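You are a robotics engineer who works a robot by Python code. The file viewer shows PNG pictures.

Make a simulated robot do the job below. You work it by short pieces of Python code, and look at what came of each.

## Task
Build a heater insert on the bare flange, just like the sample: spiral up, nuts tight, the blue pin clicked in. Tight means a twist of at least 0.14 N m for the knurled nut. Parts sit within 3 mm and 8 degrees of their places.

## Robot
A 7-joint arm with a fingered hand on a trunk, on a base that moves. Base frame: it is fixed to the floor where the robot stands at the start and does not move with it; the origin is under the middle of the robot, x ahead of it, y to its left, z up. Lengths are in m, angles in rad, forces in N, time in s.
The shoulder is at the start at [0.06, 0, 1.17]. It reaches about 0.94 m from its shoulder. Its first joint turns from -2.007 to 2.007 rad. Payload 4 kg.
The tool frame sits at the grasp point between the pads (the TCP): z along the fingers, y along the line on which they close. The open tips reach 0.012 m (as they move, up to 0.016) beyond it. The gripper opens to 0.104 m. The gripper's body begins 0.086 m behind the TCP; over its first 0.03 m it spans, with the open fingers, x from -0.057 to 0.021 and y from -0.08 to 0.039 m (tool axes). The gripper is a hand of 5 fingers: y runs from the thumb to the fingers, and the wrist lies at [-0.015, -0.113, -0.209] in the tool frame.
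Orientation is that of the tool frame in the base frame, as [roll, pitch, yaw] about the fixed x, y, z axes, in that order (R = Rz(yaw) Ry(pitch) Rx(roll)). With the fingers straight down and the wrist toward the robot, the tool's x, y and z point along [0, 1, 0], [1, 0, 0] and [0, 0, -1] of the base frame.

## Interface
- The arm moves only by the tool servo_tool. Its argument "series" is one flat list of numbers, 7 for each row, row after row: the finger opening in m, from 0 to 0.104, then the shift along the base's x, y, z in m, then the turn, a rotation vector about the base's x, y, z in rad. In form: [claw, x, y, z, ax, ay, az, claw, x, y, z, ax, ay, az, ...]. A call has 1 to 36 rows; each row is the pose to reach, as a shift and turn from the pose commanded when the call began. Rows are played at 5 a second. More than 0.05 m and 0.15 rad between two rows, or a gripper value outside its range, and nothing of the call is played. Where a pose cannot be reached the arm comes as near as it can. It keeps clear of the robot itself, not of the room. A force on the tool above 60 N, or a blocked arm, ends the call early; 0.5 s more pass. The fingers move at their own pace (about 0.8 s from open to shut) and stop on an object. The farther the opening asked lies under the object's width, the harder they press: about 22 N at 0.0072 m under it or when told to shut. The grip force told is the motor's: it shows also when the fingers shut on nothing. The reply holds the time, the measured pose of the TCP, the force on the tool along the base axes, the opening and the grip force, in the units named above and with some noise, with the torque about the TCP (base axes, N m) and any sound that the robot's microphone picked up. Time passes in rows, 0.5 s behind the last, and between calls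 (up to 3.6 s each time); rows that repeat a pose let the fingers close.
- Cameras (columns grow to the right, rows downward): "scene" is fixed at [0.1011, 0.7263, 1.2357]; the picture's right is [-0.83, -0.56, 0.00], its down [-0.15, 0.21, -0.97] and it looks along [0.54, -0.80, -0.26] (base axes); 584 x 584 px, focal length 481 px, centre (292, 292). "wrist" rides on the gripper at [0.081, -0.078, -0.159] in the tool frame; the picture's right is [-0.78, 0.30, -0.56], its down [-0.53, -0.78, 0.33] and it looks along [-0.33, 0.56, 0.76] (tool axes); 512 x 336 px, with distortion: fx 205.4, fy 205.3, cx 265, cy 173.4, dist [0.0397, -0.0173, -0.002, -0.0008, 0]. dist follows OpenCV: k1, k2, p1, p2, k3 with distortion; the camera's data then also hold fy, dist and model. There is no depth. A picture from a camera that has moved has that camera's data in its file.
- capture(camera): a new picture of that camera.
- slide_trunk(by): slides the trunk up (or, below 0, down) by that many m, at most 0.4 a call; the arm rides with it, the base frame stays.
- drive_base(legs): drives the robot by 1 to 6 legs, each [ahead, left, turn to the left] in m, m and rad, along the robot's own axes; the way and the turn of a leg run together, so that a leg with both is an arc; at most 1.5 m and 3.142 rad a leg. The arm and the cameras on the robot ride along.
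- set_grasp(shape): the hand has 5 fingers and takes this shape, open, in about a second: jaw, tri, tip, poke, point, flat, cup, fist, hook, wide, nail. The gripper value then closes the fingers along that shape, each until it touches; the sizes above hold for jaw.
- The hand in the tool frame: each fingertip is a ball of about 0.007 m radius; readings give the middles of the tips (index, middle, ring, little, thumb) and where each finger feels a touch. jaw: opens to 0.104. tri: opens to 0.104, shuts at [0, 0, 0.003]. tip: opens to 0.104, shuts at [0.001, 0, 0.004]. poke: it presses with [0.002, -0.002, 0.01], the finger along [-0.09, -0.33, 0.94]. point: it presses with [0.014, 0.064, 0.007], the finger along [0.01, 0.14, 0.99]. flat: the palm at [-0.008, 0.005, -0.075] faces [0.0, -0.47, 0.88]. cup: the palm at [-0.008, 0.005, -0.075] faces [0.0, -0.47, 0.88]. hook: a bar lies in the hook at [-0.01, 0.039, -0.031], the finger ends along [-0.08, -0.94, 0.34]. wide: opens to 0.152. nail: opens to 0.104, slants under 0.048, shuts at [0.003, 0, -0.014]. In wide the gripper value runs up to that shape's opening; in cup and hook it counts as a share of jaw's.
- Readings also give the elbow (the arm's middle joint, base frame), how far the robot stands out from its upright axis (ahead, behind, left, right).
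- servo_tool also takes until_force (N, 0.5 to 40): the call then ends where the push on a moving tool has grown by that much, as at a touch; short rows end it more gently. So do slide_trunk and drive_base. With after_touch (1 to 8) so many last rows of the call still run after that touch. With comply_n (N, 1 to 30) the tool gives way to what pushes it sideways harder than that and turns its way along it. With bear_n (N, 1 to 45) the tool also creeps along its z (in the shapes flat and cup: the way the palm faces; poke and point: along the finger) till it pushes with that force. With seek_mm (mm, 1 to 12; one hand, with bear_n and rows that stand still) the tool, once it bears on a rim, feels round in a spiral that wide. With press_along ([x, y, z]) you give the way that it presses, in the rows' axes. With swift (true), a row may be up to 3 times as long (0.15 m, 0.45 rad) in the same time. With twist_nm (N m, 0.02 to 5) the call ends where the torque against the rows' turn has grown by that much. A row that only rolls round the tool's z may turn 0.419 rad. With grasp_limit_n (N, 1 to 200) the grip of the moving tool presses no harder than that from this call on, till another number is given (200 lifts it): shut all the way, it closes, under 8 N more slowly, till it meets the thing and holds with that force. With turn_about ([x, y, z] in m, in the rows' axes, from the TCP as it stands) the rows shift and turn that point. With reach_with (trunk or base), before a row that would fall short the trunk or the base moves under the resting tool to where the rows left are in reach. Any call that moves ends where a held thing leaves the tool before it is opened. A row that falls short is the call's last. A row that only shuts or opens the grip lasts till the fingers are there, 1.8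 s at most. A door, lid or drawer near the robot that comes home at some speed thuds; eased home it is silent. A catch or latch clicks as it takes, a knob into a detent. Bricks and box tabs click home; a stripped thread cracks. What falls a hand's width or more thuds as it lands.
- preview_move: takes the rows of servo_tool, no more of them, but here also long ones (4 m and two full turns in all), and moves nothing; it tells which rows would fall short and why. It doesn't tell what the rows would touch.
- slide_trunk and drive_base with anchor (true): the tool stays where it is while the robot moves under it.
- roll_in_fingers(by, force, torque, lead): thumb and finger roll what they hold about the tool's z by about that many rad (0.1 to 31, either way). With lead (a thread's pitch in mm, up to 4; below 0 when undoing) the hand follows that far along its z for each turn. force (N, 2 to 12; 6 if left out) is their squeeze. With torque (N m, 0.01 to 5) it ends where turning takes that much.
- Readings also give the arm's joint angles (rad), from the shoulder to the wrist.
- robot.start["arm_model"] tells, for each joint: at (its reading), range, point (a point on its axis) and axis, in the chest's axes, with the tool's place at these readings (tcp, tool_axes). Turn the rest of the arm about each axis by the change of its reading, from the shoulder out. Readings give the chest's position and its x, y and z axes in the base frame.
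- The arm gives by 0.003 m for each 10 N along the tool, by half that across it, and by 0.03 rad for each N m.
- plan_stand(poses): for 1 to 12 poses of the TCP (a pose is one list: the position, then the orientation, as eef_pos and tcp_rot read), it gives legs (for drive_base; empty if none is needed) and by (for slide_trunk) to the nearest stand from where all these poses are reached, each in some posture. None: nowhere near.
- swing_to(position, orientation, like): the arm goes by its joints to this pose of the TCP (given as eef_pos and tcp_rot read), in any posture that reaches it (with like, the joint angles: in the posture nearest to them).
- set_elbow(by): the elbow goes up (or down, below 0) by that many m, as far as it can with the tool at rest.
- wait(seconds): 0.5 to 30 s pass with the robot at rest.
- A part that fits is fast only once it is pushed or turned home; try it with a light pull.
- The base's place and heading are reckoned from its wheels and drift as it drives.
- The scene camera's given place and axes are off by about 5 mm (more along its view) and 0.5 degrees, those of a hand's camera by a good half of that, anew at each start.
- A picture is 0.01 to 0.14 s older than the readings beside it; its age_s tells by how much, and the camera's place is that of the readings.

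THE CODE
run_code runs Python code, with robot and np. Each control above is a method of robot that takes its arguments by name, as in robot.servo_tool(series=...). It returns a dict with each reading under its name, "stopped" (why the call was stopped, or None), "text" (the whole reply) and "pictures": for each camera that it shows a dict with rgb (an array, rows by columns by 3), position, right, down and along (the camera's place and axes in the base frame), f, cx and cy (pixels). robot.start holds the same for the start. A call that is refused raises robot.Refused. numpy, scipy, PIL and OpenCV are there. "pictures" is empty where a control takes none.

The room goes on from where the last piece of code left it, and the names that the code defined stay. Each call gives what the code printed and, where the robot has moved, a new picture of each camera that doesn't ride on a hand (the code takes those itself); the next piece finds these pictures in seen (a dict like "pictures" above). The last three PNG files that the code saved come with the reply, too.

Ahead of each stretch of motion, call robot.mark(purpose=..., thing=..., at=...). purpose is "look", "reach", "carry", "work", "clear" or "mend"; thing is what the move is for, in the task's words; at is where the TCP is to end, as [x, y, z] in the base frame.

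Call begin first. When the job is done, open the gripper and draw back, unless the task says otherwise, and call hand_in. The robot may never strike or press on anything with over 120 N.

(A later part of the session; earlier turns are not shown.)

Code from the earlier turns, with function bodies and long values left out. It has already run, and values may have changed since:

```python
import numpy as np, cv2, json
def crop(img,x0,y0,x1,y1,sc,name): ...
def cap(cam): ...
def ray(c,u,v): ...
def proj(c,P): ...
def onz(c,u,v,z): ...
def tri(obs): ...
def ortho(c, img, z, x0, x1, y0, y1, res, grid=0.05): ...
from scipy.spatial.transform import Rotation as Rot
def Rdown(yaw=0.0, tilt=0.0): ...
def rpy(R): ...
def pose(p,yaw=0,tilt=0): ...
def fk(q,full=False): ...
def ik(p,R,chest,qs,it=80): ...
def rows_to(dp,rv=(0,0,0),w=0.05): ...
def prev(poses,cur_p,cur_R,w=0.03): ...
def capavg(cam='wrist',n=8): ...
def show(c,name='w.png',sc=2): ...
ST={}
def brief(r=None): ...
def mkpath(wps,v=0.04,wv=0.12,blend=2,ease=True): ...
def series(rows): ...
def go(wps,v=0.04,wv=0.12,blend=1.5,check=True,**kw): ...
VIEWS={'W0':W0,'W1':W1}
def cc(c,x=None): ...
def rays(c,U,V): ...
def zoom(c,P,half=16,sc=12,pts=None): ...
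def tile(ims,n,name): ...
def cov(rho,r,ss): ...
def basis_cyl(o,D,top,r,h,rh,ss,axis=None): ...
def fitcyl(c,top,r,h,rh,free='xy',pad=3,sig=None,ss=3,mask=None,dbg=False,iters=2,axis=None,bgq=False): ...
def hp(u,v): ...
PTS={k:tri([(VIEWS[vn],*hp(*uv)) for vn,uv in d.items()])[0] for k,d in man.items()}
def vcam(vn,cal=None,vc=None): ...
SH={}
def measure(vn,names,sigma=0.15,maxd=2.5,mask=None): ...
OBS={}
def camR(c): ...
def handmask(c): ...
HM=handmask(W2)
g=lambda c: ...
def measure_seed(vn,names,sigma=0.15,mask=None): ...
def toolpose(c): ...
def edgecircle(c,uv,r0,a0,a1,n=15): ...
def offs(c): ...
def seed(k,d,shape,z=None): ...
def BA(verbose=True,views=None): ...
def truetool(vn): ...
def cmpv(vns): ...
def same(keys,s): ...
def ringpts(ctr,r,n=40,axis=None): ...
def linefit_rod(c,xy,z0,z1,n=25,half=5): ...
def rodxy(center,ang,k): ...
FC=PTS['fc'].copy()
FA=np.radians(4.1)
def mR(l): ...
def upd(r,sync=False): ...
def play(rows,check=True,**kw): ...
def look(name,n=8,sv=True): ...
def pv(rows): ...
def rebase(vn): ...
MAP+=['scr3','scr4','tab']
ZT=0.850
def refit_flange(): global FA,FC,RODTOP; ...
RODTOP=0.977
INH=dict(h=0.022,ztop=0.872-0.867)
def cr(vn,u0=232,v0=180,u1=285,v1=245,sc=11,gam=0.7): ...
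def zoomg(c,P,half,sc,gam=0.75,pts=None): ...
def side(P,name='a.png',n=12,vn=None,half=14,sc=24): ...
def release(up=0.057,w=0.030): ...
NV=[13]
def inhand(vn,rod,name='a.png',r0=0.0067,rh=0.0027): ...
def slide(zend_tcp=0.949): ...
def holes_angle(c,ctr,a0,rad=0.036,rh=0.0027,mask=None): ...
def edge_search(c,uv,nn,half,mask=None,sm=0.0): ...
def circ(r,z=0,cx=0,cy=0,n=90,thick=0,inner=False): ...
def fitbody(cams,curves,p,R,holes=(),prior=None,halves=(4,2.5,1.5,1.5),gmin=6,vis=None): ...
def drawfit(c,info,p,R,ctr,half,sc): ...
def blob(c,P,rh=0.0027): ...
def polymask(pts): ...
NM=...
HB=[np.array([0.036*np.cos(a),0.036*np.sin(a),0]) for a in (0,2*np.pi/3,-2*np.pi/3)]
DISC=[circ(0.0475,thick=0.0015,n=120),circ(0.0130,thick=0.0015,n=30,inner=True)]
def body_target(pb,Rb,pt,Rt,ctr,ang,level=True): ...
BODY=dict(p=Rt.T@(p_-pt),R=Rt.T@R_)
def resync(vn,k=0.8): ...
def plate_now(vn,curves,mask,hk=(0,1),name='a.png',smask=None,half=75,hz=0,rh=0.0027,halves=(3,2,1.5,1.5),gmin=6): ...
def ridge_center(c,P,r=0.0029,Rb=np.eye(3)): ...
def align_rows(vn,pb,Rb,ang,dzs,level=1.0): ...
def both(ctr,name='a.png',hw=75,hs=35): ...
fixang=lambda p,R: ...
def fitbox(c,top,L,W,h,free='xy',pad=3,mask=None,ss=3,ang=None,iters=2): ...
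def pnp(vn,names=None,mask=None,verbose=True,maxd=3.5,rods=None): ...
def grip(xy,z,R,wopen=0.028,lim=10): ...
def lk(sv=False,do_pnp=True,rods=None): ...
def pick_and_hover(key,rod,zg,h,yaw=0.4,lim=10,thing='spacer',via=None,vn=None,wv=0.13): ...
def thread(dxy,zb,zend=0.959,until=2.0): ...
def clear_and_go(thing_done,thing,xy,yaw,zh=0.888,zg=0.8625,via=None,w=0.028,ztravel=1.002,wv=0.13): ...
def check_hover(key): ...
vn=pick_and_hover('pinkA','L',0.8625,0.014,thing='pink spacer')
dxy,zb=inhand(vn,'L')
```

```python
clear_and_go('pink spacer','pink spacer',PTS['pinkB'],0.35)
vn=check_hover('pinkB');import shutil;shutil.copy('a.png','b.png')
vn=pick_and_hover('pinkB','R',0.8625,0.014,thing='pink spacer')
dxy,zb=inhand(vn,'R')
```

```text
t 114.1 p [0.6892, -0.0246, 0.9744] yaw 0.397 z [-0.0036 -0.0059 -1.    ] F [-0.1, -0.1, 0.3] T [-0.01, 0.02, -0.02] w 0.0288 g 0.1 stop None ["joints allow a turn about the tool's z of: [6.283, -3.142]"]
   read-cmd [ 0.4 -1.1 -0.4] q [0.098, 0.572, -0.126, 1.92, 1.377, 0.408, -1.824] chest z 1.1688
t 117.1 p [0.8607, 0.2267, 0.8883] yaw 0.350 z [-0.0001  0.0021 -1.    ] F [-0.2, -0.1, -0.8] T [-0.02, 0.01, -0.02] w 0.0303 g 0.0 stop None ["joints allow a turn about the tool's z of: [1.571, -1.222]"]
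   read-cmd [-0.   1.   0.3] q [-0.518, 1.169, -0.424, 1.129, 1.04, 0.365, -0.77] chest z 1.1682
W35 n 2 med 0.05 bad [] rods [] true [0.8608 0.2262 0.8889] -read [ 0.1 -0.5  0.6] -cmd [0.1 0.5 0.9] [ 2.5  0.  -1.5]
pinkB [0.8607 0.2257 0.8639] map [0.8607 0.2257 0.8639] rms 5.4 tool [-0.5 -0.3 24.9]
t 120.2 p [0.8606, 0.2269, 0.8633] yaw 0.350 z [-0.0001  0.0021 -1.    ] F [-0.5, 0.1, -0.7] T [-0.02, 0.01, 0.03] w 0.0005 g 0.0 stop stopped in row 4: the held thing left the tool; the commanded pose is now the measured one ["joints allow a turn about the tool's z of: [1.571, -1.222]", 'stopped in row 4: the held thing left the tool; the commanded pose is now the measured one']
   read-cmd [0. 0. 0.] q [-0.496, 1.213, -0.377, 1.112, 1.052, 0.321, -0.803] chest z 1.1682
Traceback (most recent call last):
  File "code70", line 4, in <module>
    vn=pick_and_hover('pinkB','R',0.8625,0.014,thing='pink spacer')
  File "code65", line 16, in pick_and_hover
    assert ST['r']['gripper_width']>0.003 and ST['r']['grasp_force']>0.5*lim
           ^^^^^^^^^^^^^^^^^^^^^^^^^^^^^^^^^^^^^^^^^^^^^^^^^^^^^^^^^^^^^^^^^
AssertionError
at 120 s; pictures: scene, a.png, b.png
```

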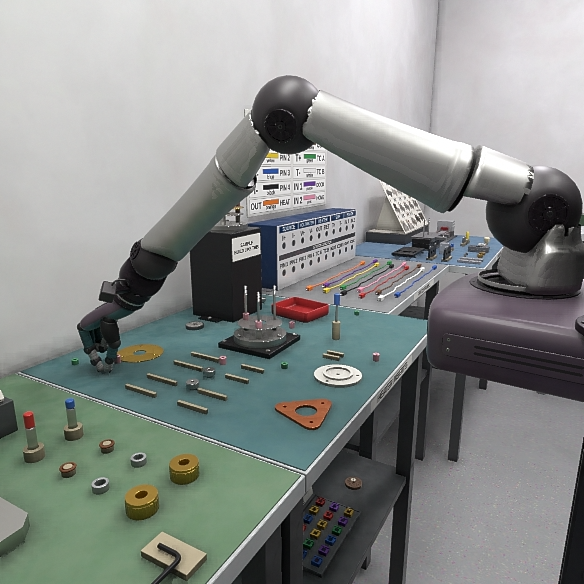

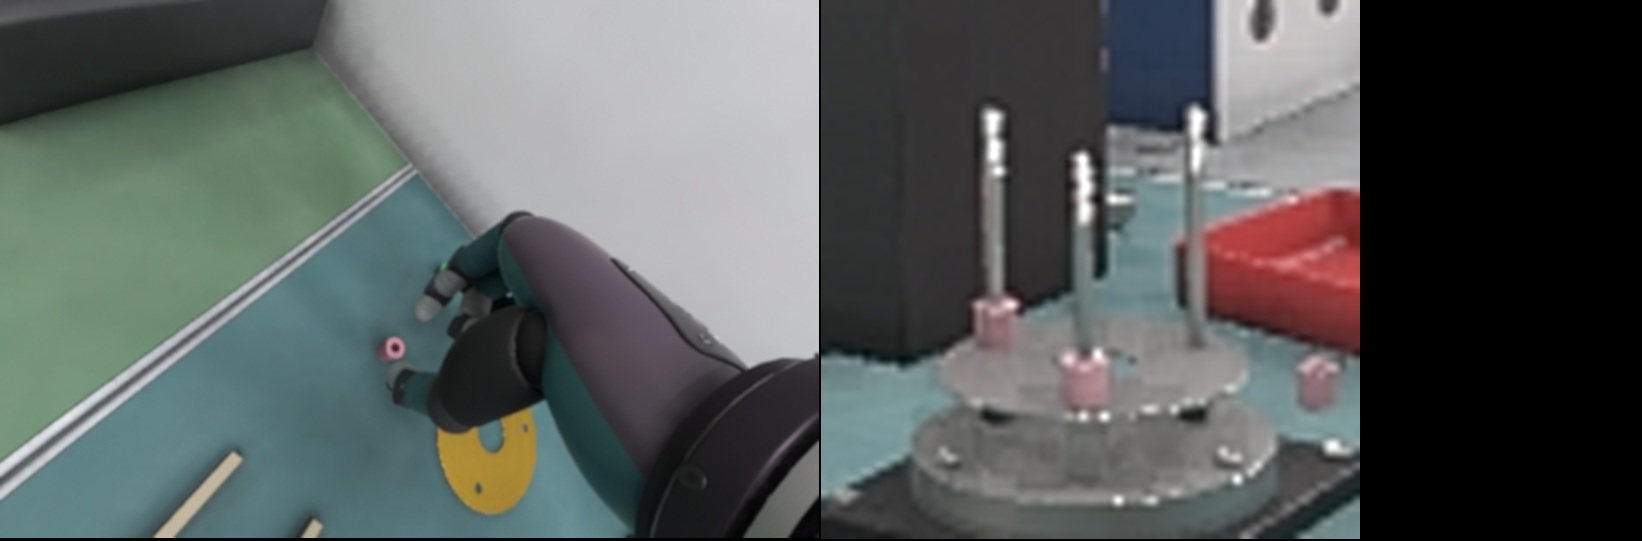

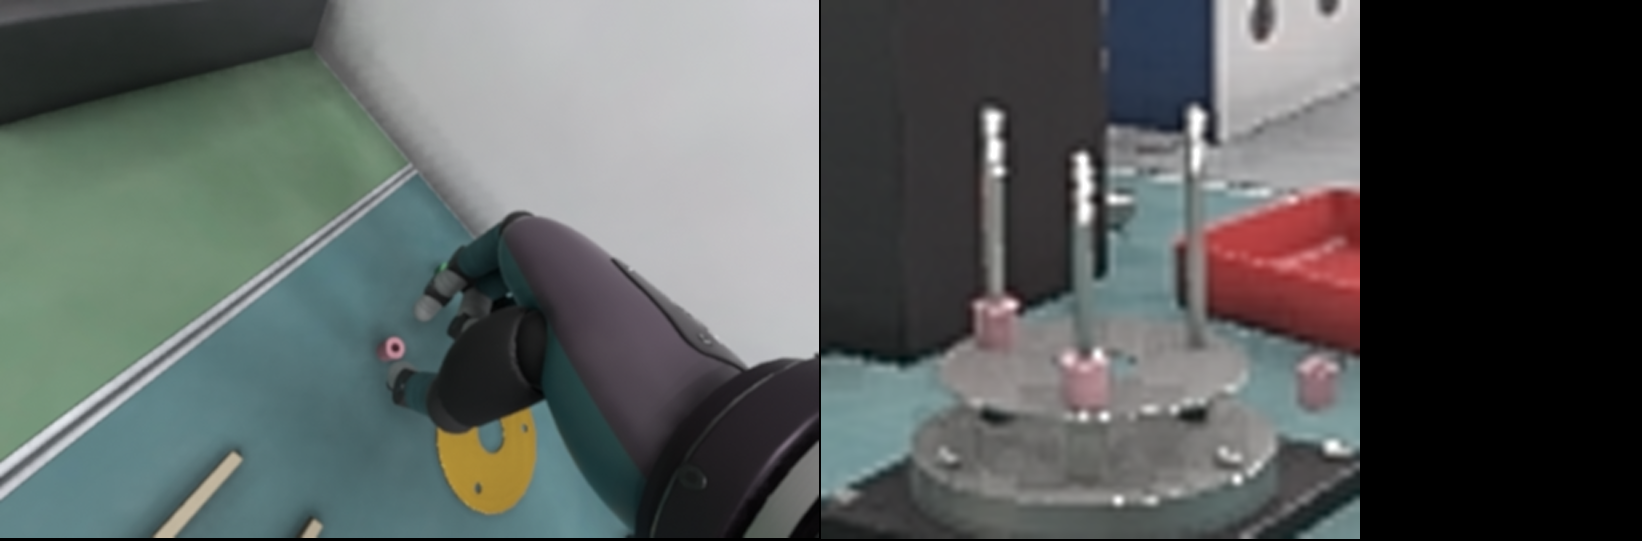

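```python
vn=lk(do_pnp=False);S=capavg('scene',16);VIEWS['S36']=S;cs=cc(S)
tile([cv2.resize(VIEWS[vn]['rgb'],None,fx=1.8,fy=1.8,interpolation=cv2.INTER_CUBIC),zoomg(cs,(0.87,0.19,0.86),30,12)],2,'a.png')
print(ST['r']['fingertips'])
```

```text
[[0.0021, 0.0046, 0.0036], [-0.0088, -0.0028, -0.0488], [-0.0245, -0.0072, -0.0558], [-0.0355, -0.0085, -0.0617], [-0.0005, -0.0087, 0.0031]]
at 120 s; pictures: a.png
```

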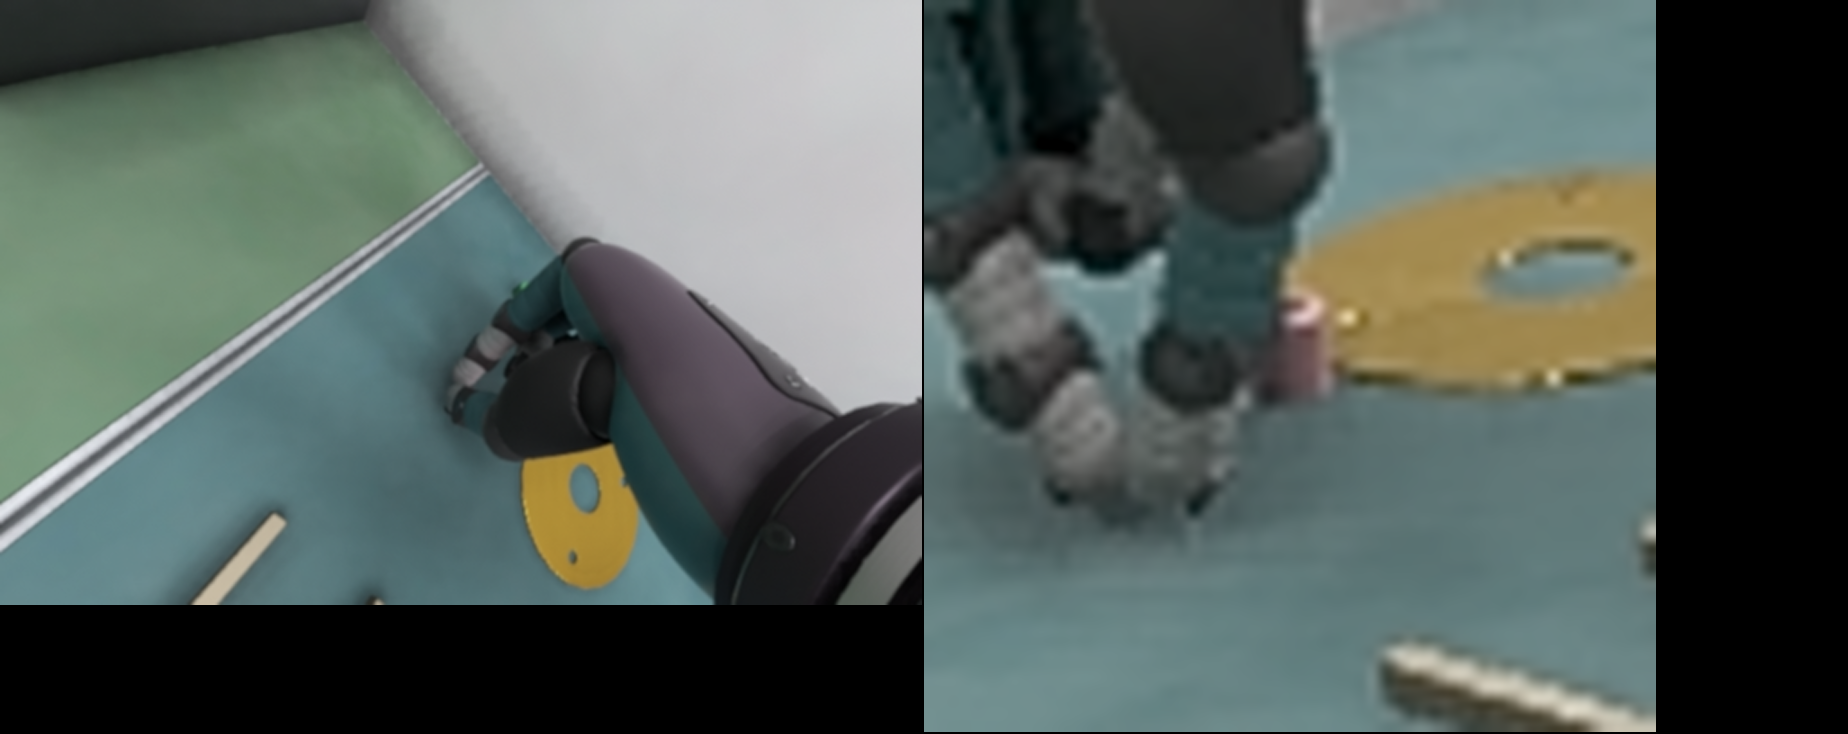

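```python
uv=proj(cs,(0.87,0.19,0.86))[0];u0=int(round(uv[0]))-30;v0=int(round(uv[1]))-30
P=onz(cs,u0+(1291-923)/12-.5,v0+308/12-.5,0.864);print(P,np.linalg.norm(P[:2]-PTS['gold'][:2]))
PTS['pinkB']=P
for k in list(OBS):
    if k[0]=='pinkB': del OBS[k]
robot.mark(purpose='mend',thing='pink spacer',at=[float(P[0]),float(P[1]),0.8625])
ST['p']=np.array([0.8606,0.2261,0.8628]);ST['R']=Rdown(0.35)
p=ST['p'].copy()
go([(p+[0,0,0.028],None,0.015,0.015),(np.r_[P[:2],0.890],Rdown(0.1),0.028,0.02),(np.r_[P[:2],0.888],None,None)],blend=1)
vn=lk(do_pnp=False);c=vcam(vn)
f=fitcyl(c,P,*SH['pinkB'],mask=HM,iters=3);pt,Rt=truetool(vn);print(f['top'],f['rms'],(Rt.T@(f['top']-pt)*1e3).round(1))
S=capavg('scene',12);cs=cc(S);f2=fitcyl(cs,f['top'],*SH['pinkB']);print(f2['top'],tri([(c,*f['uv']),(cs,*f2['uv'])]))
tile([zoomg(c,f['top'],50,7,pts=ringpts(f['top'],.0068)),zoomg(cs,f['top'],25,14,pts=ringpts(f['top'],.0068,12))],2,'a.png')
```

```text
[0.8792 0.1815 0.864 ] 0.053831154848450496
t 122.5 p [0.8787, 0.1824, 0.8882] yaw 0.103 z [-0.0029  0.0027 -1.    ] F [0.6, 0.4, -0.1] T [-0.02, 0.0, 0.01] w 0.026 g 0.0 stop None ["joints allow a turn about the tool's z of: [1.222, -1.396]"]
   read-cmd [-0.5  0.9  0.2] q [-0.569, 1.22, -0.604, 1.114, 1.002, 0.379, -0.442] chest z 1.1682
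[0.8795 0.1826 0.864 ] 10.583279899870867 [ 0.8  0.8 24.2]
[0.8791 0.1828 0.864 ] (array([0.8796, 0.1825, 0.8638]), [2.3073906321375612e-05, 2.3073906321121655e-05])
at 122 s; pictures: scene, a.png
```

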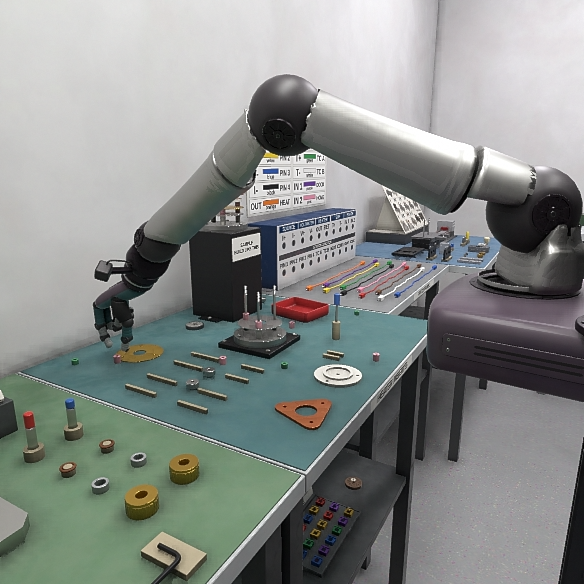

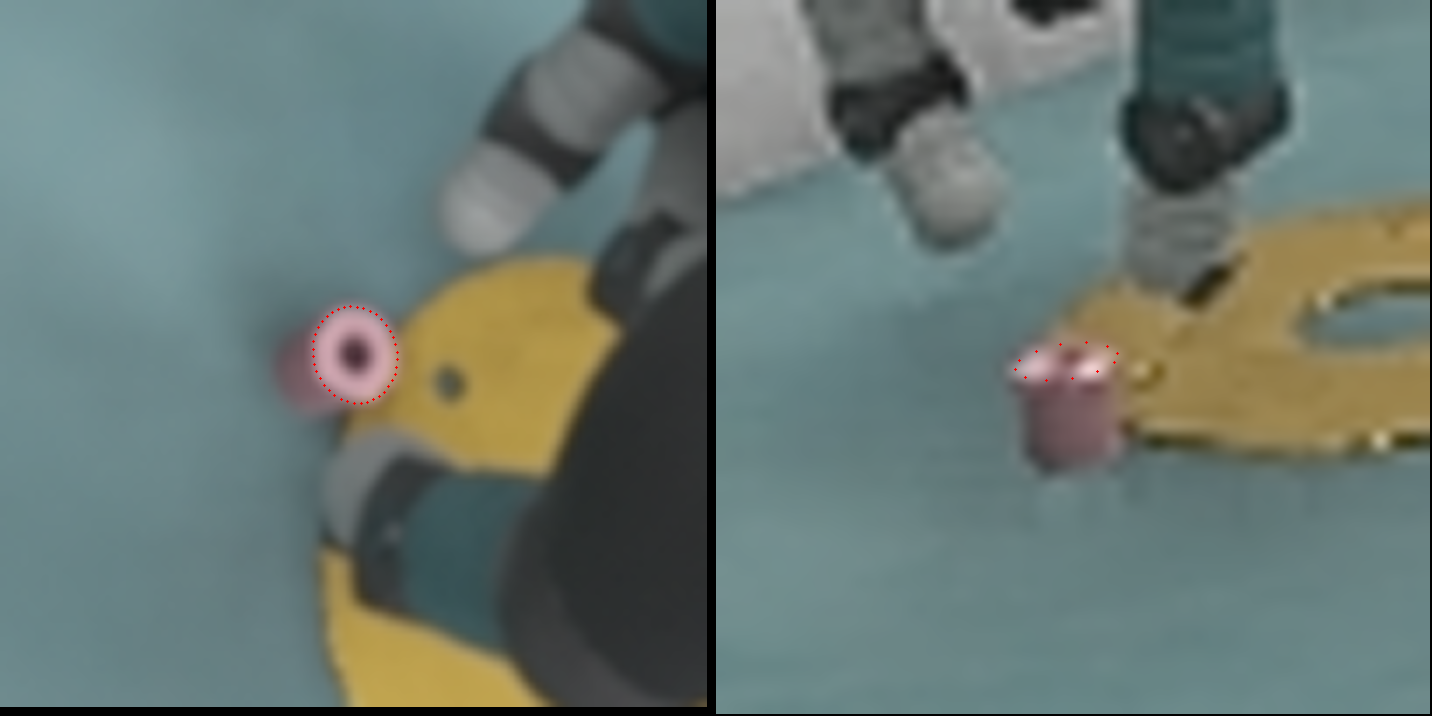

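```python
XO=0.0008
def grip2(key,zg,lim=7,wopen=0.028,xo=XO,yo=-0.0005,tol=0.0006):
    vn='W%d'%NV[0];f=fitcyl(vcam(vn),PTS[key],*SH[key],mask=HM,iters=3);assert np.linalg.norm(f['top']-PTS[key])<0.004
    resync(vn,0.6);R=ST['R']
    t=np.r_[f['top'][:2]-xo*R[:2,0]-yo*R[:2,1],zg]
    play(mkpath([(t+[0,0,0.016],R,wopen,0.02),(t,R,wopen,0.012)],blend=1))
    vn=lk(do_pnp=False);pt,Rt=truetool(vn)
    f=fitcyl(vcam(vn),np.r_[f['top'][:2],PTS[key][2]],SH[key][0],0,SH[key][2],pad=1);e_=Rt.T@(f['top']-pt);print('   before shutting, in tool',(e_*1e3).round(1),'rms %.1f'%f['rms'],ST['r']['fingertips'][0],ST['r']['fingertips'][4])
    dx=e_[0]-xo;rows=[]
    if abs(dx)>tol and abs(dx)<0.004: t=t+R[:,0]*dx*0.9;t[2]=zg;rows=[(t,R,wopen)]*2
    play(rows+[(t,R,0.0)],grasp_limit_n=lim)
    if key in MAP: MAP.remove(key)
    assert ST['r']['gripper_width']>0.003 and ST['r']['grasp_force']>0.5*lim
def pick_and_hover(key,rod,zg,h,yaw=0.4,lim=7,thing='spacer',via=None,wv=0.13):
    grip2(key,zg,lim)
    INH.update(h=h,ztop=ZT+h-zg,key=key,vg=lk(do_pnp=False))
    rl=rodxy(FC,FA,rod);zh=RODTOP+0.008+(zg-ZT)
    robot.mark(purpose='carry',thing=thing,at=[float(rl[0]),float(rl[1]),0.97])
    p=ST['p'].copy();u=rl-p[:2];L=np.linalg.norm(u);u/=L;Rn=Rdown(yaw)
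    wps=[(p+[0,0,0.025],None,None,0.02)]+(via or [(np.r_[rl-u*min(L,max(0.13,0.55*L)),zh+0.014],Rn,None)])+[(np.r_[rl-0.01*u,zh+0.010],Rn,None),(np.r_[rl,zh],Rn,None,0.012),(np.r_[rl,zh],Rn,None)]
    go(wps,wv=wv);return lk(rods='BLR')
PTS['pinkB']=np.array([0.8796,0.1825,0.864])
vn=pick_and_hover('pinkB','R',0.862,0.014,thing='pink spacer')
dxy,zb=inhand(vn,'R')
```

```text
t 123.4 p [0.8796, 0.1819, 0.8625] yaw 0.103 z [-0.0029  0.0027 -1.    ] F [0.1, -0.3, 0.1] T [-0.03, 0.01, -0.04] w 0.0261 g 0.0 stop None ["joints allow a turn about the tool's z of: [1.222, -1.396]"]
   read-cmd [-0.5  0.   0.5] q [-0.55, 1.267, -0.569, 1.087, 1.011, 0.342, -0.454] chest z 1.1683
   before shutting, in tool [ 1.2 -0.6 -1.4] rms 7.9 [-0.0009, 0.021, 0.0042] [-0.0006, -0.0219, 0.0026]
t 125.0 p [0.8794, 0.1818, 0.8623] yaw 0.103 z [-0.0029  0.0027 -1.    ] F [1.0, -0.8, 1.1] T [0.04, 0.02, 0.02] w 0.0066 g 7.0 stop None ['mean force: [0.25, 0.11, 0.73]', 'touch: [[0.0006, 0.0064, 0.0045], -, -, -, [-0.0003, -0.0069, 0.0029]]', "joints allow a turn about the tool's z of: [1.222, -1.396]"]
   read-cmd [-0.7 -0.1  0.3] q [-0.548, 1.267, -0.569, 1.087, 1.011, 0.342, -0.454] chest z 1.1682
t 128.9 p [0.6908, -0.0862, 0.9976] yaw 0.400 z [-0.0038 -0.0027 -1.    ] F [0.7, -0.5, -0.2] T [-0.01, 0.0, -0.02] w 0.006 g 6.8 stop None ['touch: [[0.0009, 0.0048, 0.004], -, -, -, [0.0003, -0.0072, 0.0031]]', "joints allow a turn about the tool's z of: [4.014, -2.967]"]
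   read-cmd [-0.7  0.6  0.6] q [0.18, 0.569, -0.216, 1.843, 1.225, 0.565, -1.752] chest z 1.1694
W40 n 15 med 0.12 bad ['nut1'] rods [0.06, 0.13] true [ 0.6915 -0.0872  0.9974] -read [ 0.7 -1.  -0.2] -cmd [-0.  -0.4  0.4] [ 0.4  1.9 -1.4]
in hand (tool mm) [ 1.8 -1.1 -2.5] nominal z -2.0 tips mid [ 0.4 -1.1  3.2] rms 17.7 to rod [ 1.8 -0.8] underside 0.9859
at 129 s; pictures: scene, a.png
```

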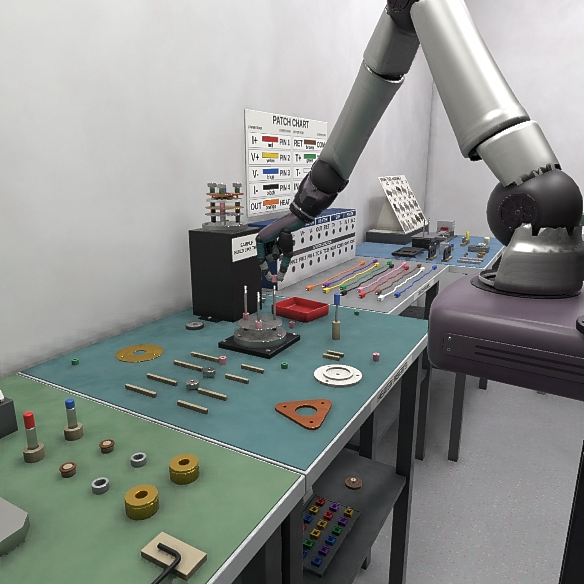

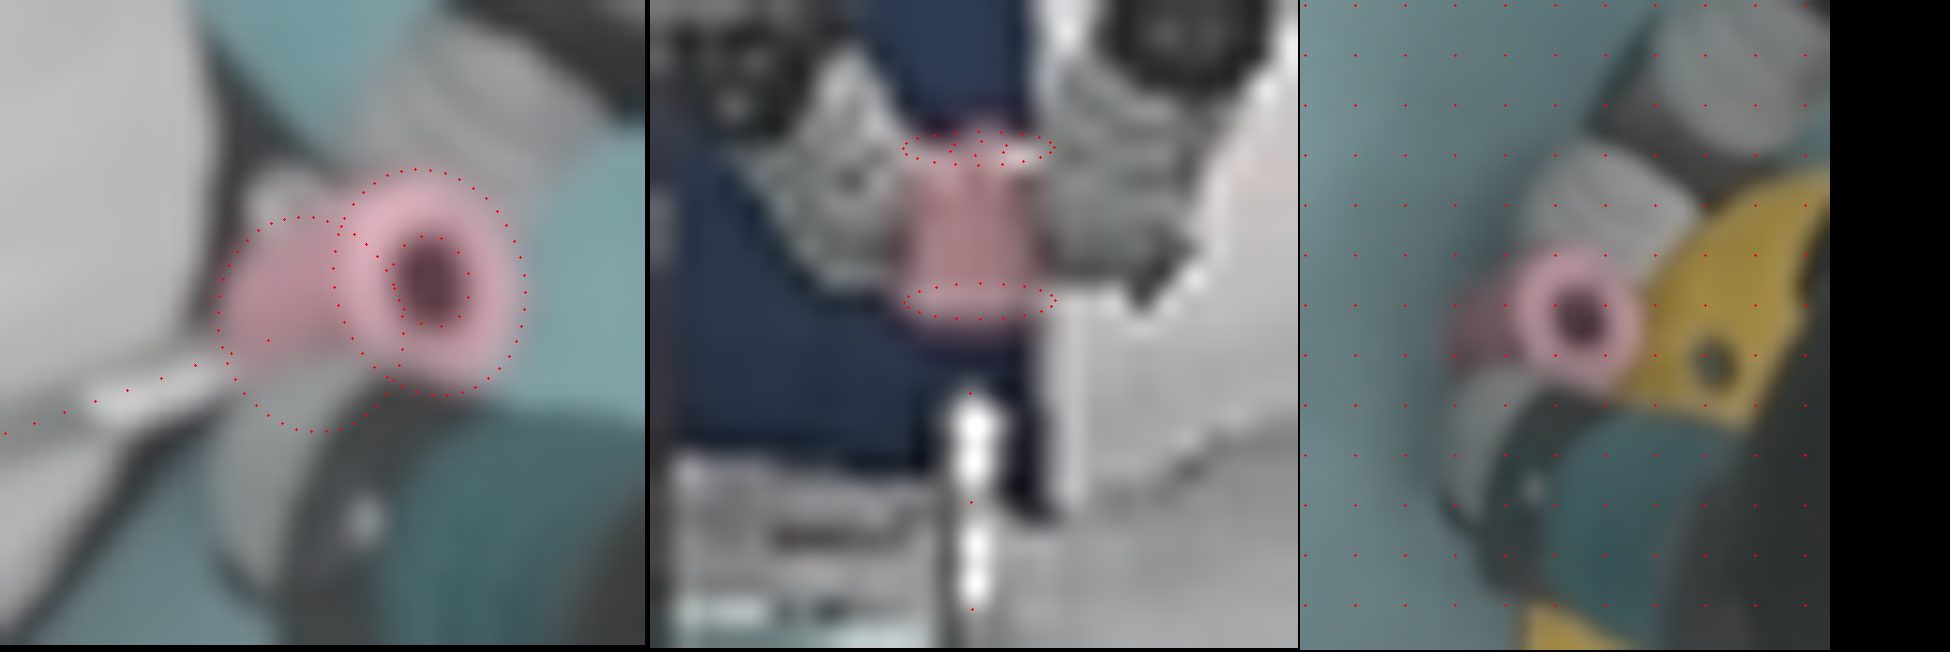

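```python
ok=thread(np.array([0.0013,-0.0007]),zb-0.0004)
```

```text
t 131.3 p [0.6939, -0.0871, 0.9798] yaw 0.400 z [-0.0038 -0.0027 -1.    ] F [-1.2, -0.6, 0.0] T [-0.02, -0.03, 0.0] w 0.006 g 6.6 stop stopped in row 10: the force on the tool changed by as much as was asked; the commanded pose now lies on the row's line, as far along as the tool got ['touch: [[0.0028, 0.0056, 0.0039], -, -, -, [0.0011, -0.0063, 0.0018]]', "joints allow a turn about the tool's z of: [6.283, -2.967]", "stopped in row 10: the force on the tool changed by as much as was asked; the commanded pose now lies on the row's line, as far along as the tool got"]
   read-cmd [0. 0. 0.] q [0.206, 0.611, -0.183, 1.84, 1.278, 0.543, -1.82] chest z 1.1694
STOPPED, underside at 0.9683
at 131 s; pictures: scene, a.png
```

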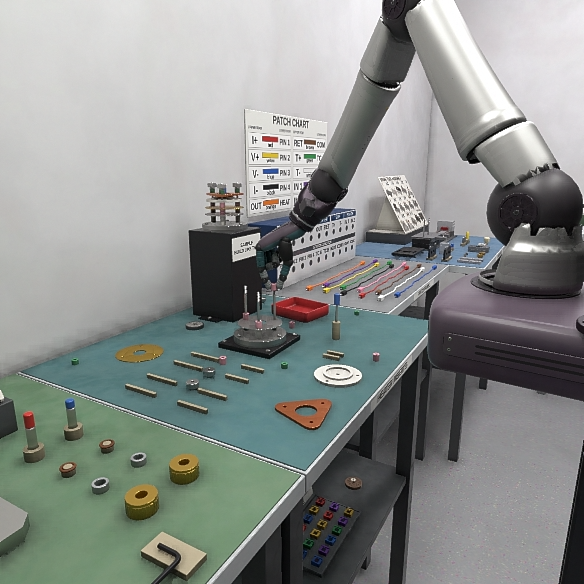

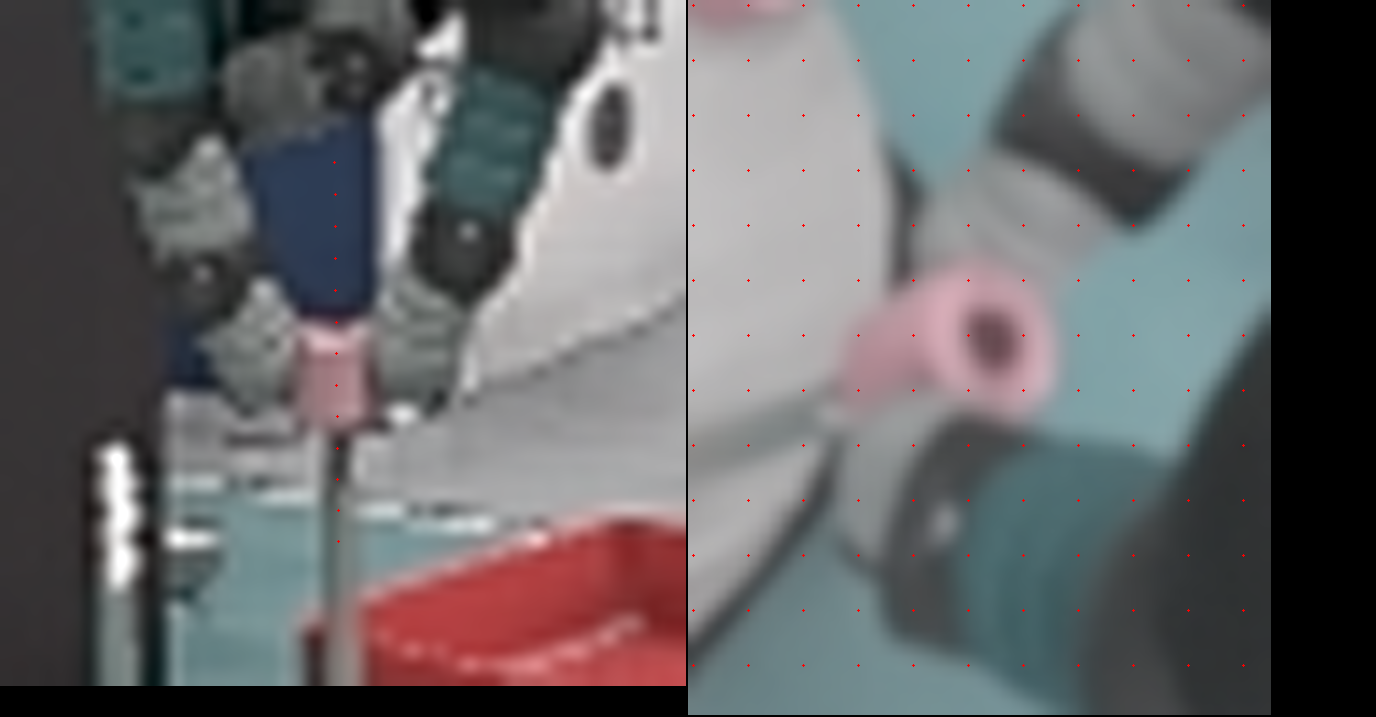

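```python
vn='W%d'%NV[0];pnp(vn,rods='BL');pt,Rt=truetool(vn);print('rod in tool',(Rt.T@(np.r_[rodxy(FC,FA,'R'),pt[2]]-pt)*1e3).round(1))
inhand(vn,'R','b.png')
for v,rod in (('W30','B'),('W34','L')):
    pnp(v);pt,Rt=truetool(v);print('rod in tool',(Rt.T@(np.r_[rodxy(FC,FA,rod),pt[2]]-pt)*1e3).round(1),VIEWS[v]['tips'][0],VIEWS[v]['tips'][4])
tile([cr('W39'),cr('W40'),cr(vn)],3,'a.png')
```

```text
W41 n 15 med 0.09 bad [] rods [0.02, 0.07] true [ 0.6928 -0.0878  0.9792] -read [-1.1 -0.7 -0.6] -cmd [ 0.  -0.3 -0.6] [ 1.1  1.6 -1.8]
rod in tool [ 1.5 -0.8  0. ]
in hand (tool mm) [ 2.1 -0.4 -2.4] nominal z -2.0 tips mid [ 1.2 -0.3  4. ] rms 14.7 to rod [-0.2 -0.7] underside 0.9675
W30 n 13 med 0.09 bad ['nut1'] rods [] true [ 0.742  -0.0527  0.9695] -read [-0.5 -0.1  0. ] -cmd [-0.2 -0.  -0.4] [ 1.9  0.9 -2.1]
rod in tool [0.6 1.4 0. ] [0.0012, 0.011, 0.0045] [0.0005, -0.0096, 0.002]
W34 n 14 med 0.12 bad ['nut1'] rods [] true [ 0.6884 -0.0237  0.9713] -read [-0.6 -0.2  1.2] -cmd [-0.4 -0.2  0.6] [-5.1  2.2 -5. ]
rod in tool [-0.3 -1.7  0. ] [0.0009, 0.0098, 0.0034] [0.0018, -0.0135, 0.0026]
at 131 s; pictures: b.png, a.png
```

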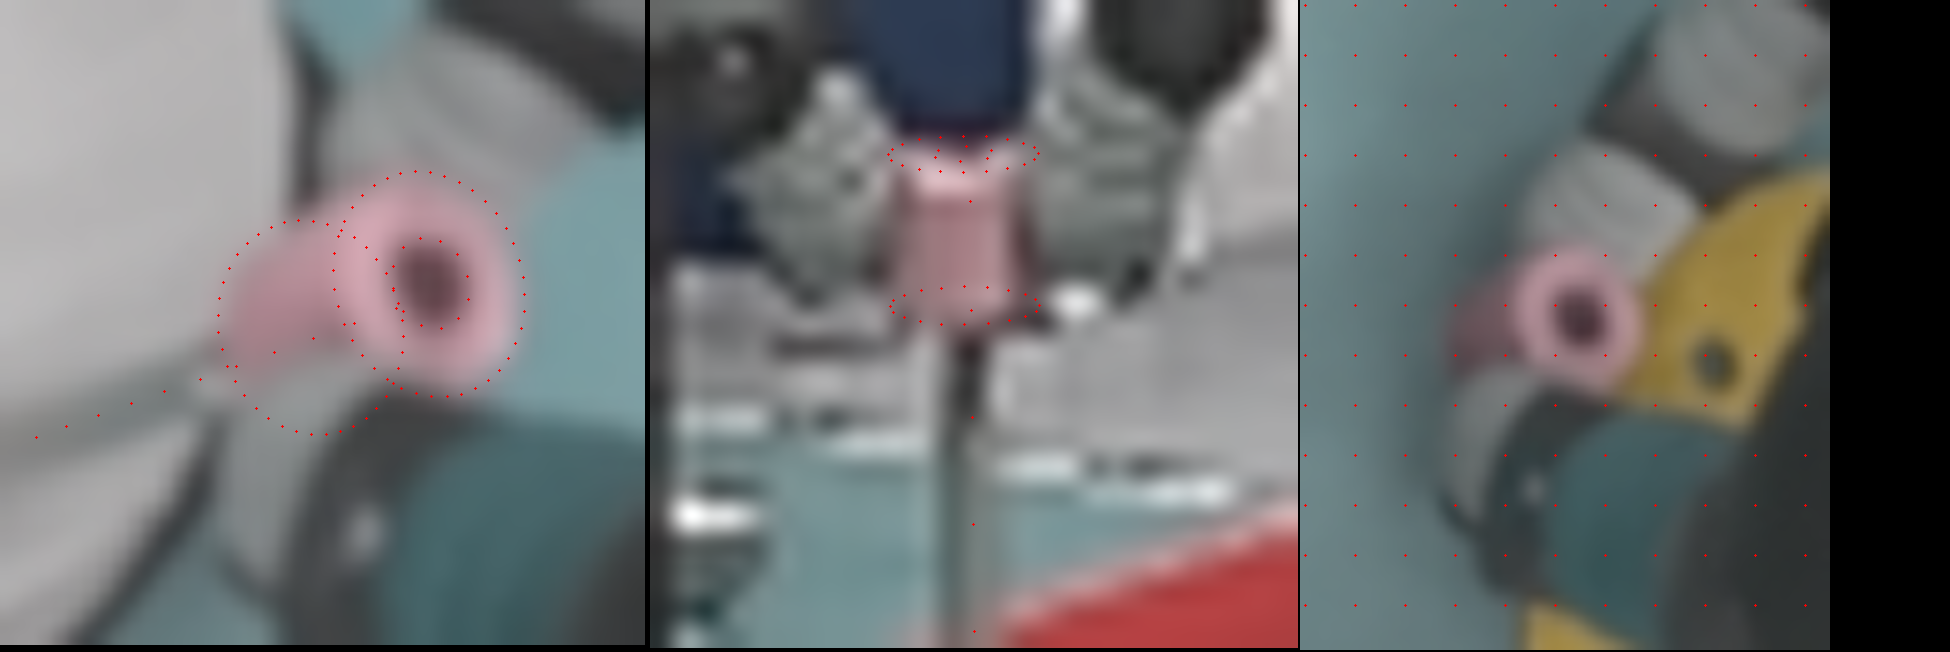

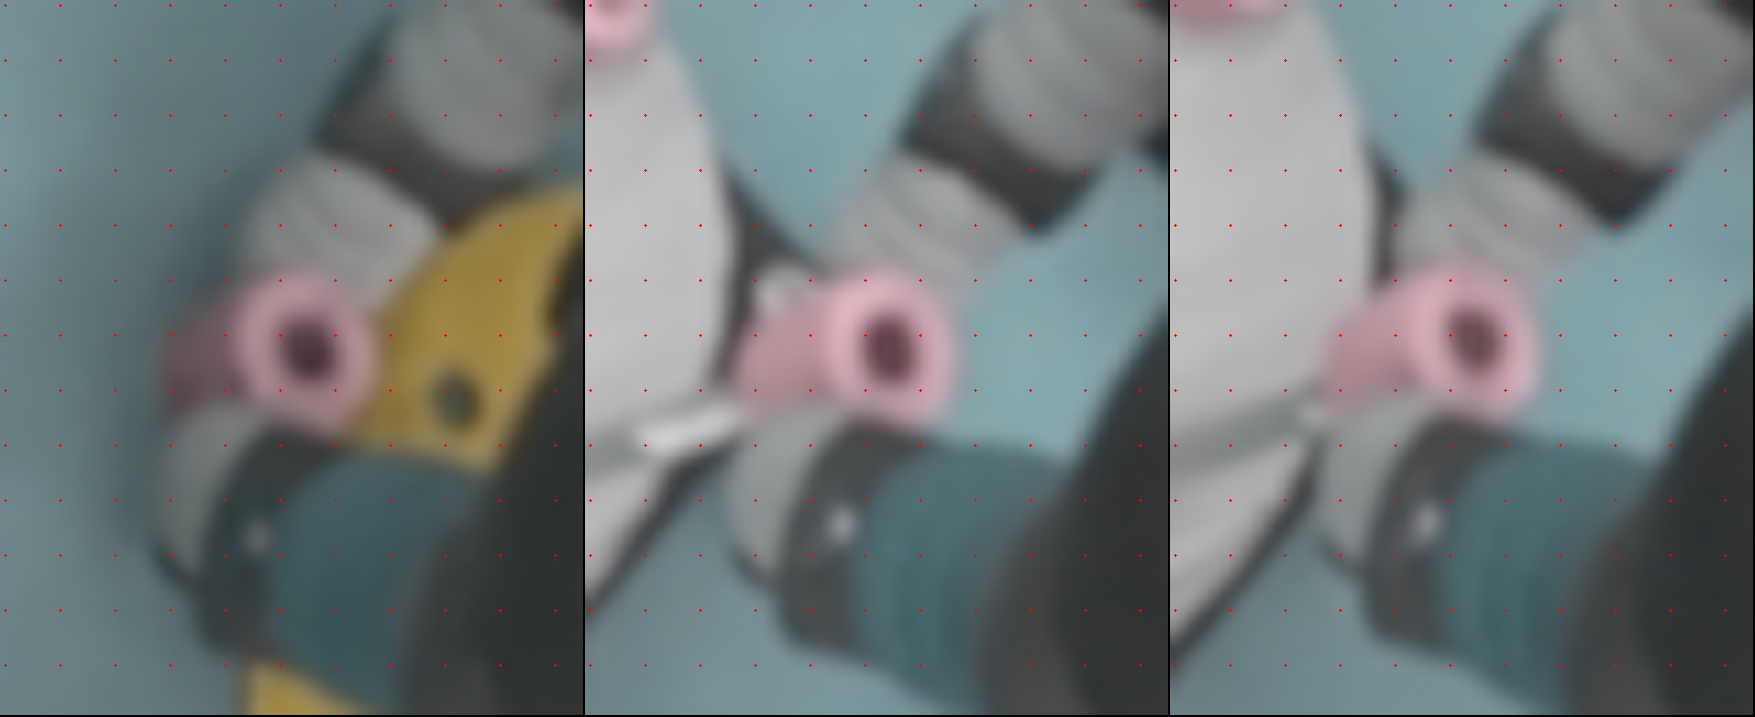

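```python
robot.mark(purpose='carry',thing='pink spacer',at=[0.6925,-0.0882,0.971])
p=ST['p'].copy()+[-0.0003,-0.0007,0];R=ST['R']
play([(p+[0,0,-0.002],R,0),(p+[0,0,-0.0055],R,0),(p+[0,0,-0.008],R,0),(p+[0,0,-0.008],R,0.026),(p+[0,0,-0.005],R,0.03)])
c=vcam('W40');f=fitcyl(c,PTS['gold'],0.0475,0,0.013);print(f['top'],PTS['gold'])
a=holes_angle(c,f['top'],np.radians(73),rh=0.003);AG=np.mean(a);psi=AG-np.radians(30)
xy=f['top'][:2]+0.0303*np.array([np.cos(psi),np.sin(psi)]);print(xy,np.degrees(psi))
p=ST['p'].copy()
robot.mark(purpose='reach',thing='brass disc',at=[float(xy[0]),float(xy[1]),0.845])
go([(np.r_[p[:2],1.006],R,0.03,0.022),((0.78,0.02,1.005),Rdown(psi*0.9),0.07),(np.r_[xy,0.93],Rdown(psi),0.104)])
upd(robot.set_grasp(shape='nail'));ST['w']=0.104
go([(np.r_[xy,0.875],Rdown(psi),0.046,0.02),(np.r_[xy,0.872],Rdown(psi),0.046,0.001)],blend=1);print(ST['r']['fingertips'])
vn=lk(do_pnp=False);c=vcam(vn)
NM1=polymask([(238,232),(268,232),(275,250),(275,165),(300,130),(512,130),(512,336),(300,336),(270,295),(236,290),(236,255)])
p0=f['top'];R0=Rot.from_euler('z',AG).as_matrix()
hs=[(0,HB[k],blob(c,p0+R0@HB[k],0.003)[0]) for k in (0,1)]
p_,R_,info=fitbody([(c,NM1,1)],DISC,p0,R0,holes=hs,prior=lambda p,R:np.r_[R[:2,2]/0.003,(p[2]-0.852)/0.001])
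pt,Rt=truetool(vn);print(p_,R_[:,2],np.degrees(np.arctan2(R_[1,0],R_[0,0])),'tool',(Rt.T@(p_-pt)*1e3).round(1))
S=capavg('scene',8);tile([drawfit(c,info,p_,R_,p_,75,4),zoomg(cc(S),np.r_[FC[:2],0.93],38,7)],2,'a.png')
```

```text
t 133.6 p [0.6931, -0.0897, 0.9734] yaw 0.400 z [-0.0038 -0.0027 -1.    ] F [-0.2, -0.6, 0.5] T [0.04, -0.01, -0.01] w 0.0291 g 0.0 stop None ["joints allow a turn about the tool's z of: [6.283, -2.967]"]
   read-cmd [ 0.6 -1.5 -1.4] q [0.215, 0.621, -0.173, 1.841, 1.293, 0.536, -1.841] chest z 1.1694
[0.8804 0.1277 0.8517] [0.8807 0.1276 0.8517]
   hole 0 [0.8906 0.1635 0.8517] r 0.0372 a 74.1 rms 5.3
   hole 1 [0.8462 0.1181 0.8517] r 0.0355 a 75.7 rms 3.7
   hole 2 [0.9068 0.103  0.8517] r 0.0362 a 77.0 rms 4.5
[0.9016 0.1494] 45.60389798000893
t 137.4 p [0.9014, 0.1499, 0.9287] yaw 0.795 z [-0.0075  0.0052 -1.    ] F [0.3, 0.3, 0.7] T [0.01, -0.02, 0.01] w 0.096 g 0.0 stop None ["joints allow a turn about the tool's z of: [1.92, -0.524]"]
   read-cmd [-0.2  0.5 -1.3] q [-0.173, 1.206, -0.209, 0.84, 0.906, 0.756, -1.218] chest z 1.1689
t 140.8 p [0.9013, 0.1497, 0.8708] yaw 0.795 z [-0.0075  0.0052 -1.    ] F [-1.1, -0.5, -0.3] T [0.02, 0.02, 0.01] w 0.0437 g 0.0 stop None ["joints allow a turn about the tool's z of: [1.92, -0.524]"]
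   read-cmd [-0.3  0.3 -1.2] q [-0.166, 1.316, -0.199, 0.801, 0.962, 0.7, -1.286] chest z 1.1701
[[0.0015, 0.03, -0.014], [-0.0089, -0.0035, -0.0468], [-0.0255, -0.0069, -0.0558], [-0.0357, -0.0086, -0.0618], [0.0006, -0.0298, -0.0146]]
[0.8809 0.127  0.8527] [-0.0007  0.0005  1.    ] 75.31900568714941 tool [ -0.7 -30.6  18.7]
at 141 s; pictures: scene, a.png
```

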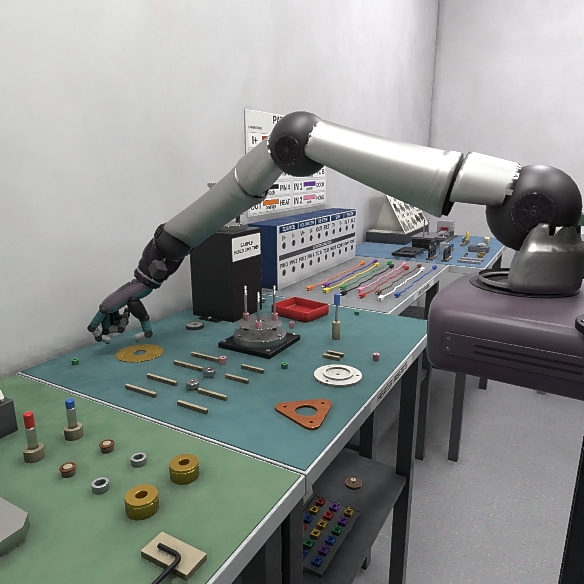

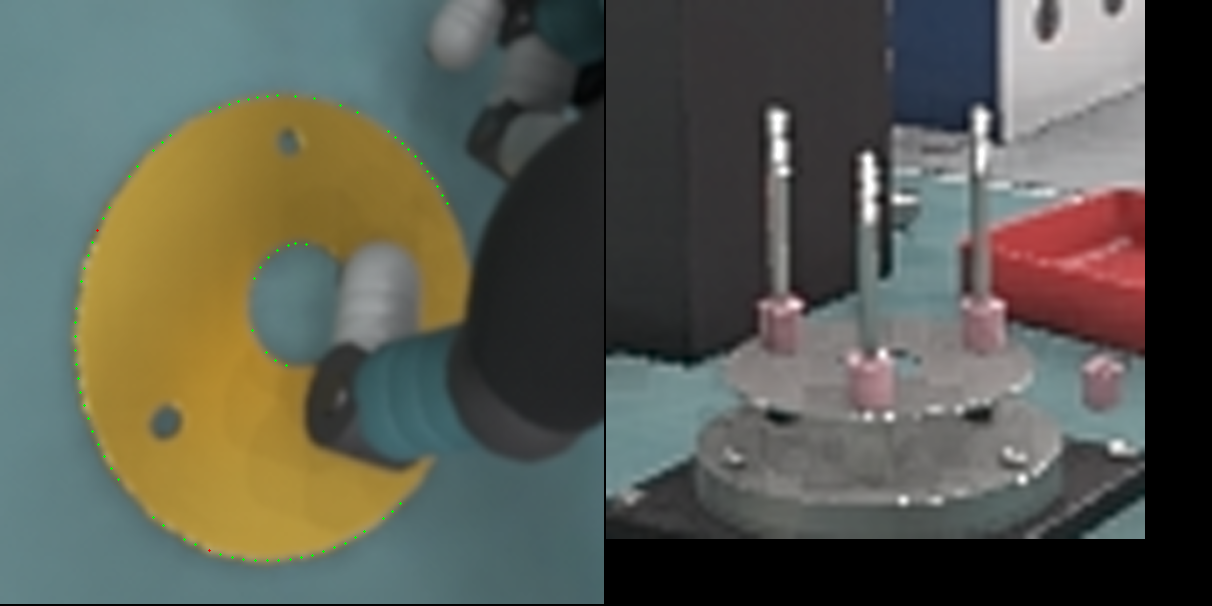

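```python
def nail_pick(xy,R,w,lim=6,z0=0.850):
    go([(np.r_[xy,z0],R,w,0.010)],blend=1);p=ST['p'].copy()
    r=play([(p+[0,0,-0.0015*k],R,w) for k in range(1,9)],until_force=3);ST['p'][:2]=p[:2];p=ST['p'].copy()
    r=play([(p,R,0.0)]*3,grasp_limit_n=lim,bear_n=3);ST['p'][:2]=p[:2];ST['p'][2]-=0.002;print(r['fingertips']);return r
R=ST['R'];xy=ST['p'][:2]-0.002*R[:2,0]-0.0003*R[:2,1]
r=nail_pick(xy,R,0.046);MAP.remove('gold')
assert r['gripper_width']>0.02
robot.mark(purpose='carry',thing='brass disc',at=[0.735,-0.068,0.953])
p=ST['p'].copy()
r=play([(p+[0,0,z],R,0.0) for z in (0.004,0.010,0.018,0.026,0.034)])
vn=lk(do_pnp=False)
BODY.update(p=np.array([0.002,-0.0315,-0.008]),R=truetool(vn)[1].T@R_)
p_,R_,ang=plate_now(vn,DISC,NM,rh=0.003,halves=(5,3,2,1.5))
```

```text
t 142.0 p [0.9033, 0.1475, 0.8493] yaw 0.795 z [-0.0075  0.0052 -1.    ] F [-0.7, 0.1, 0.1] T [-0.03, -0.01, 0.01] w 0.0441 g 0.1 stop None ["joints allow a turn about the tool's z of: [1.92, -0.349]"]
   read-cmd [ 0.5 -0.2 -0.7] q [-0.154, 1.363, -0.183, 0.771, 0.965, 0.682, -1.304] chest z 1.1702
t 143.8 p [0.9026, 0.1478, 0.8441] yaw 0.795 z [-0.0075  0.0052 -1.    ] F [0.1, -0.7, 1.3] T [0.01, -0.02, -0.01] w 0.0443 g 0.0 stop stopped in row 6: the force on the tool changed by as much as was asked; the commanded pose now lies on the row's line, as far along as the tool got ['touch: [[0.0054, 0.0265, -0.0061], -, -, -, -]', "joints allow a turn about the tool's z of: [1.92, -0.349]", "stopped in row 6: the force on the tool changed by as much as was asked; the commanded pose now lies on the row's line, as far along as the tool got"]
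   read-cmd [0. 0. 0.] q [-0.152, 1.372, -0.176, 0.766, 0.965, 0.677, -1.309] chest z 1.1701
t 146.0 p [0.9029, 0.1475, 0.8437] yaw 0.795 z [-0.0075  0.0052 -1.    ] F [-0.2, -0.8, 2.6] T [0.0, -0.02, -0.01] w 0.0297 g 5.9 stop None ['mean force: [-0.87, -0.9, 3.16]', 'touch: [[0.0014, 0.0175, -0.0084], -, -, -, [0.0023, -0.0186, -0.0082]]', "joints allow a turn about the tool's z of: [1.92, -0.349]"]
   read-cmd [0. 0. 0.] q [-0.152, 1.375, -0.178, 0.761, 0.962, 0.679, -1.306] chest z 1.1701
[[0.0013, 0.0208, -0.014], [-0.0081, -0.0031, -0.0582], [-0.0252, -0.0063, -0.0633], [-0.0358, -0.0066, -0.0709], [0.0018, -0.024, -0.0141]]
t 147.6 p [0.9017, 0.1478, 0.8769] yaw 0.795 z [-0.0075  0.0052 -1.    ] F [-0.2, 0.2, -1.0] T [0.0, -0.02, 0.01] w 0.0295 g 6.6 stop None ['touch: [[0.0028, 0.0172, -0.0081], -, -, -, [0.0033, -0.0189, -0.0073]]', "joints allow a turn about the tool's z of: [1.92, -0.524]"]
   read-cmd [-1.1  0.1  1.2] q [-0.157, 1.304, -0.185, 0.806, 0.942, 0.702, -1.281] chest z 1.1701
W43 [0.8788 0.1268 0.8844] normal [-0.0037 -0.0123  0.9999] turn needed 49.83 deg tool [  2.6 -31.3  -8. ] was [  2.  -31.5  -8. ] to centre [-171.62 -181.17]
    [(67, -0.02, 0.2), (9, -0.09, 0.15)] [array([ 0.53, -0.44]), array([0.38, 0.  ])]
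at 148 s; pictures: scene, a.png
```

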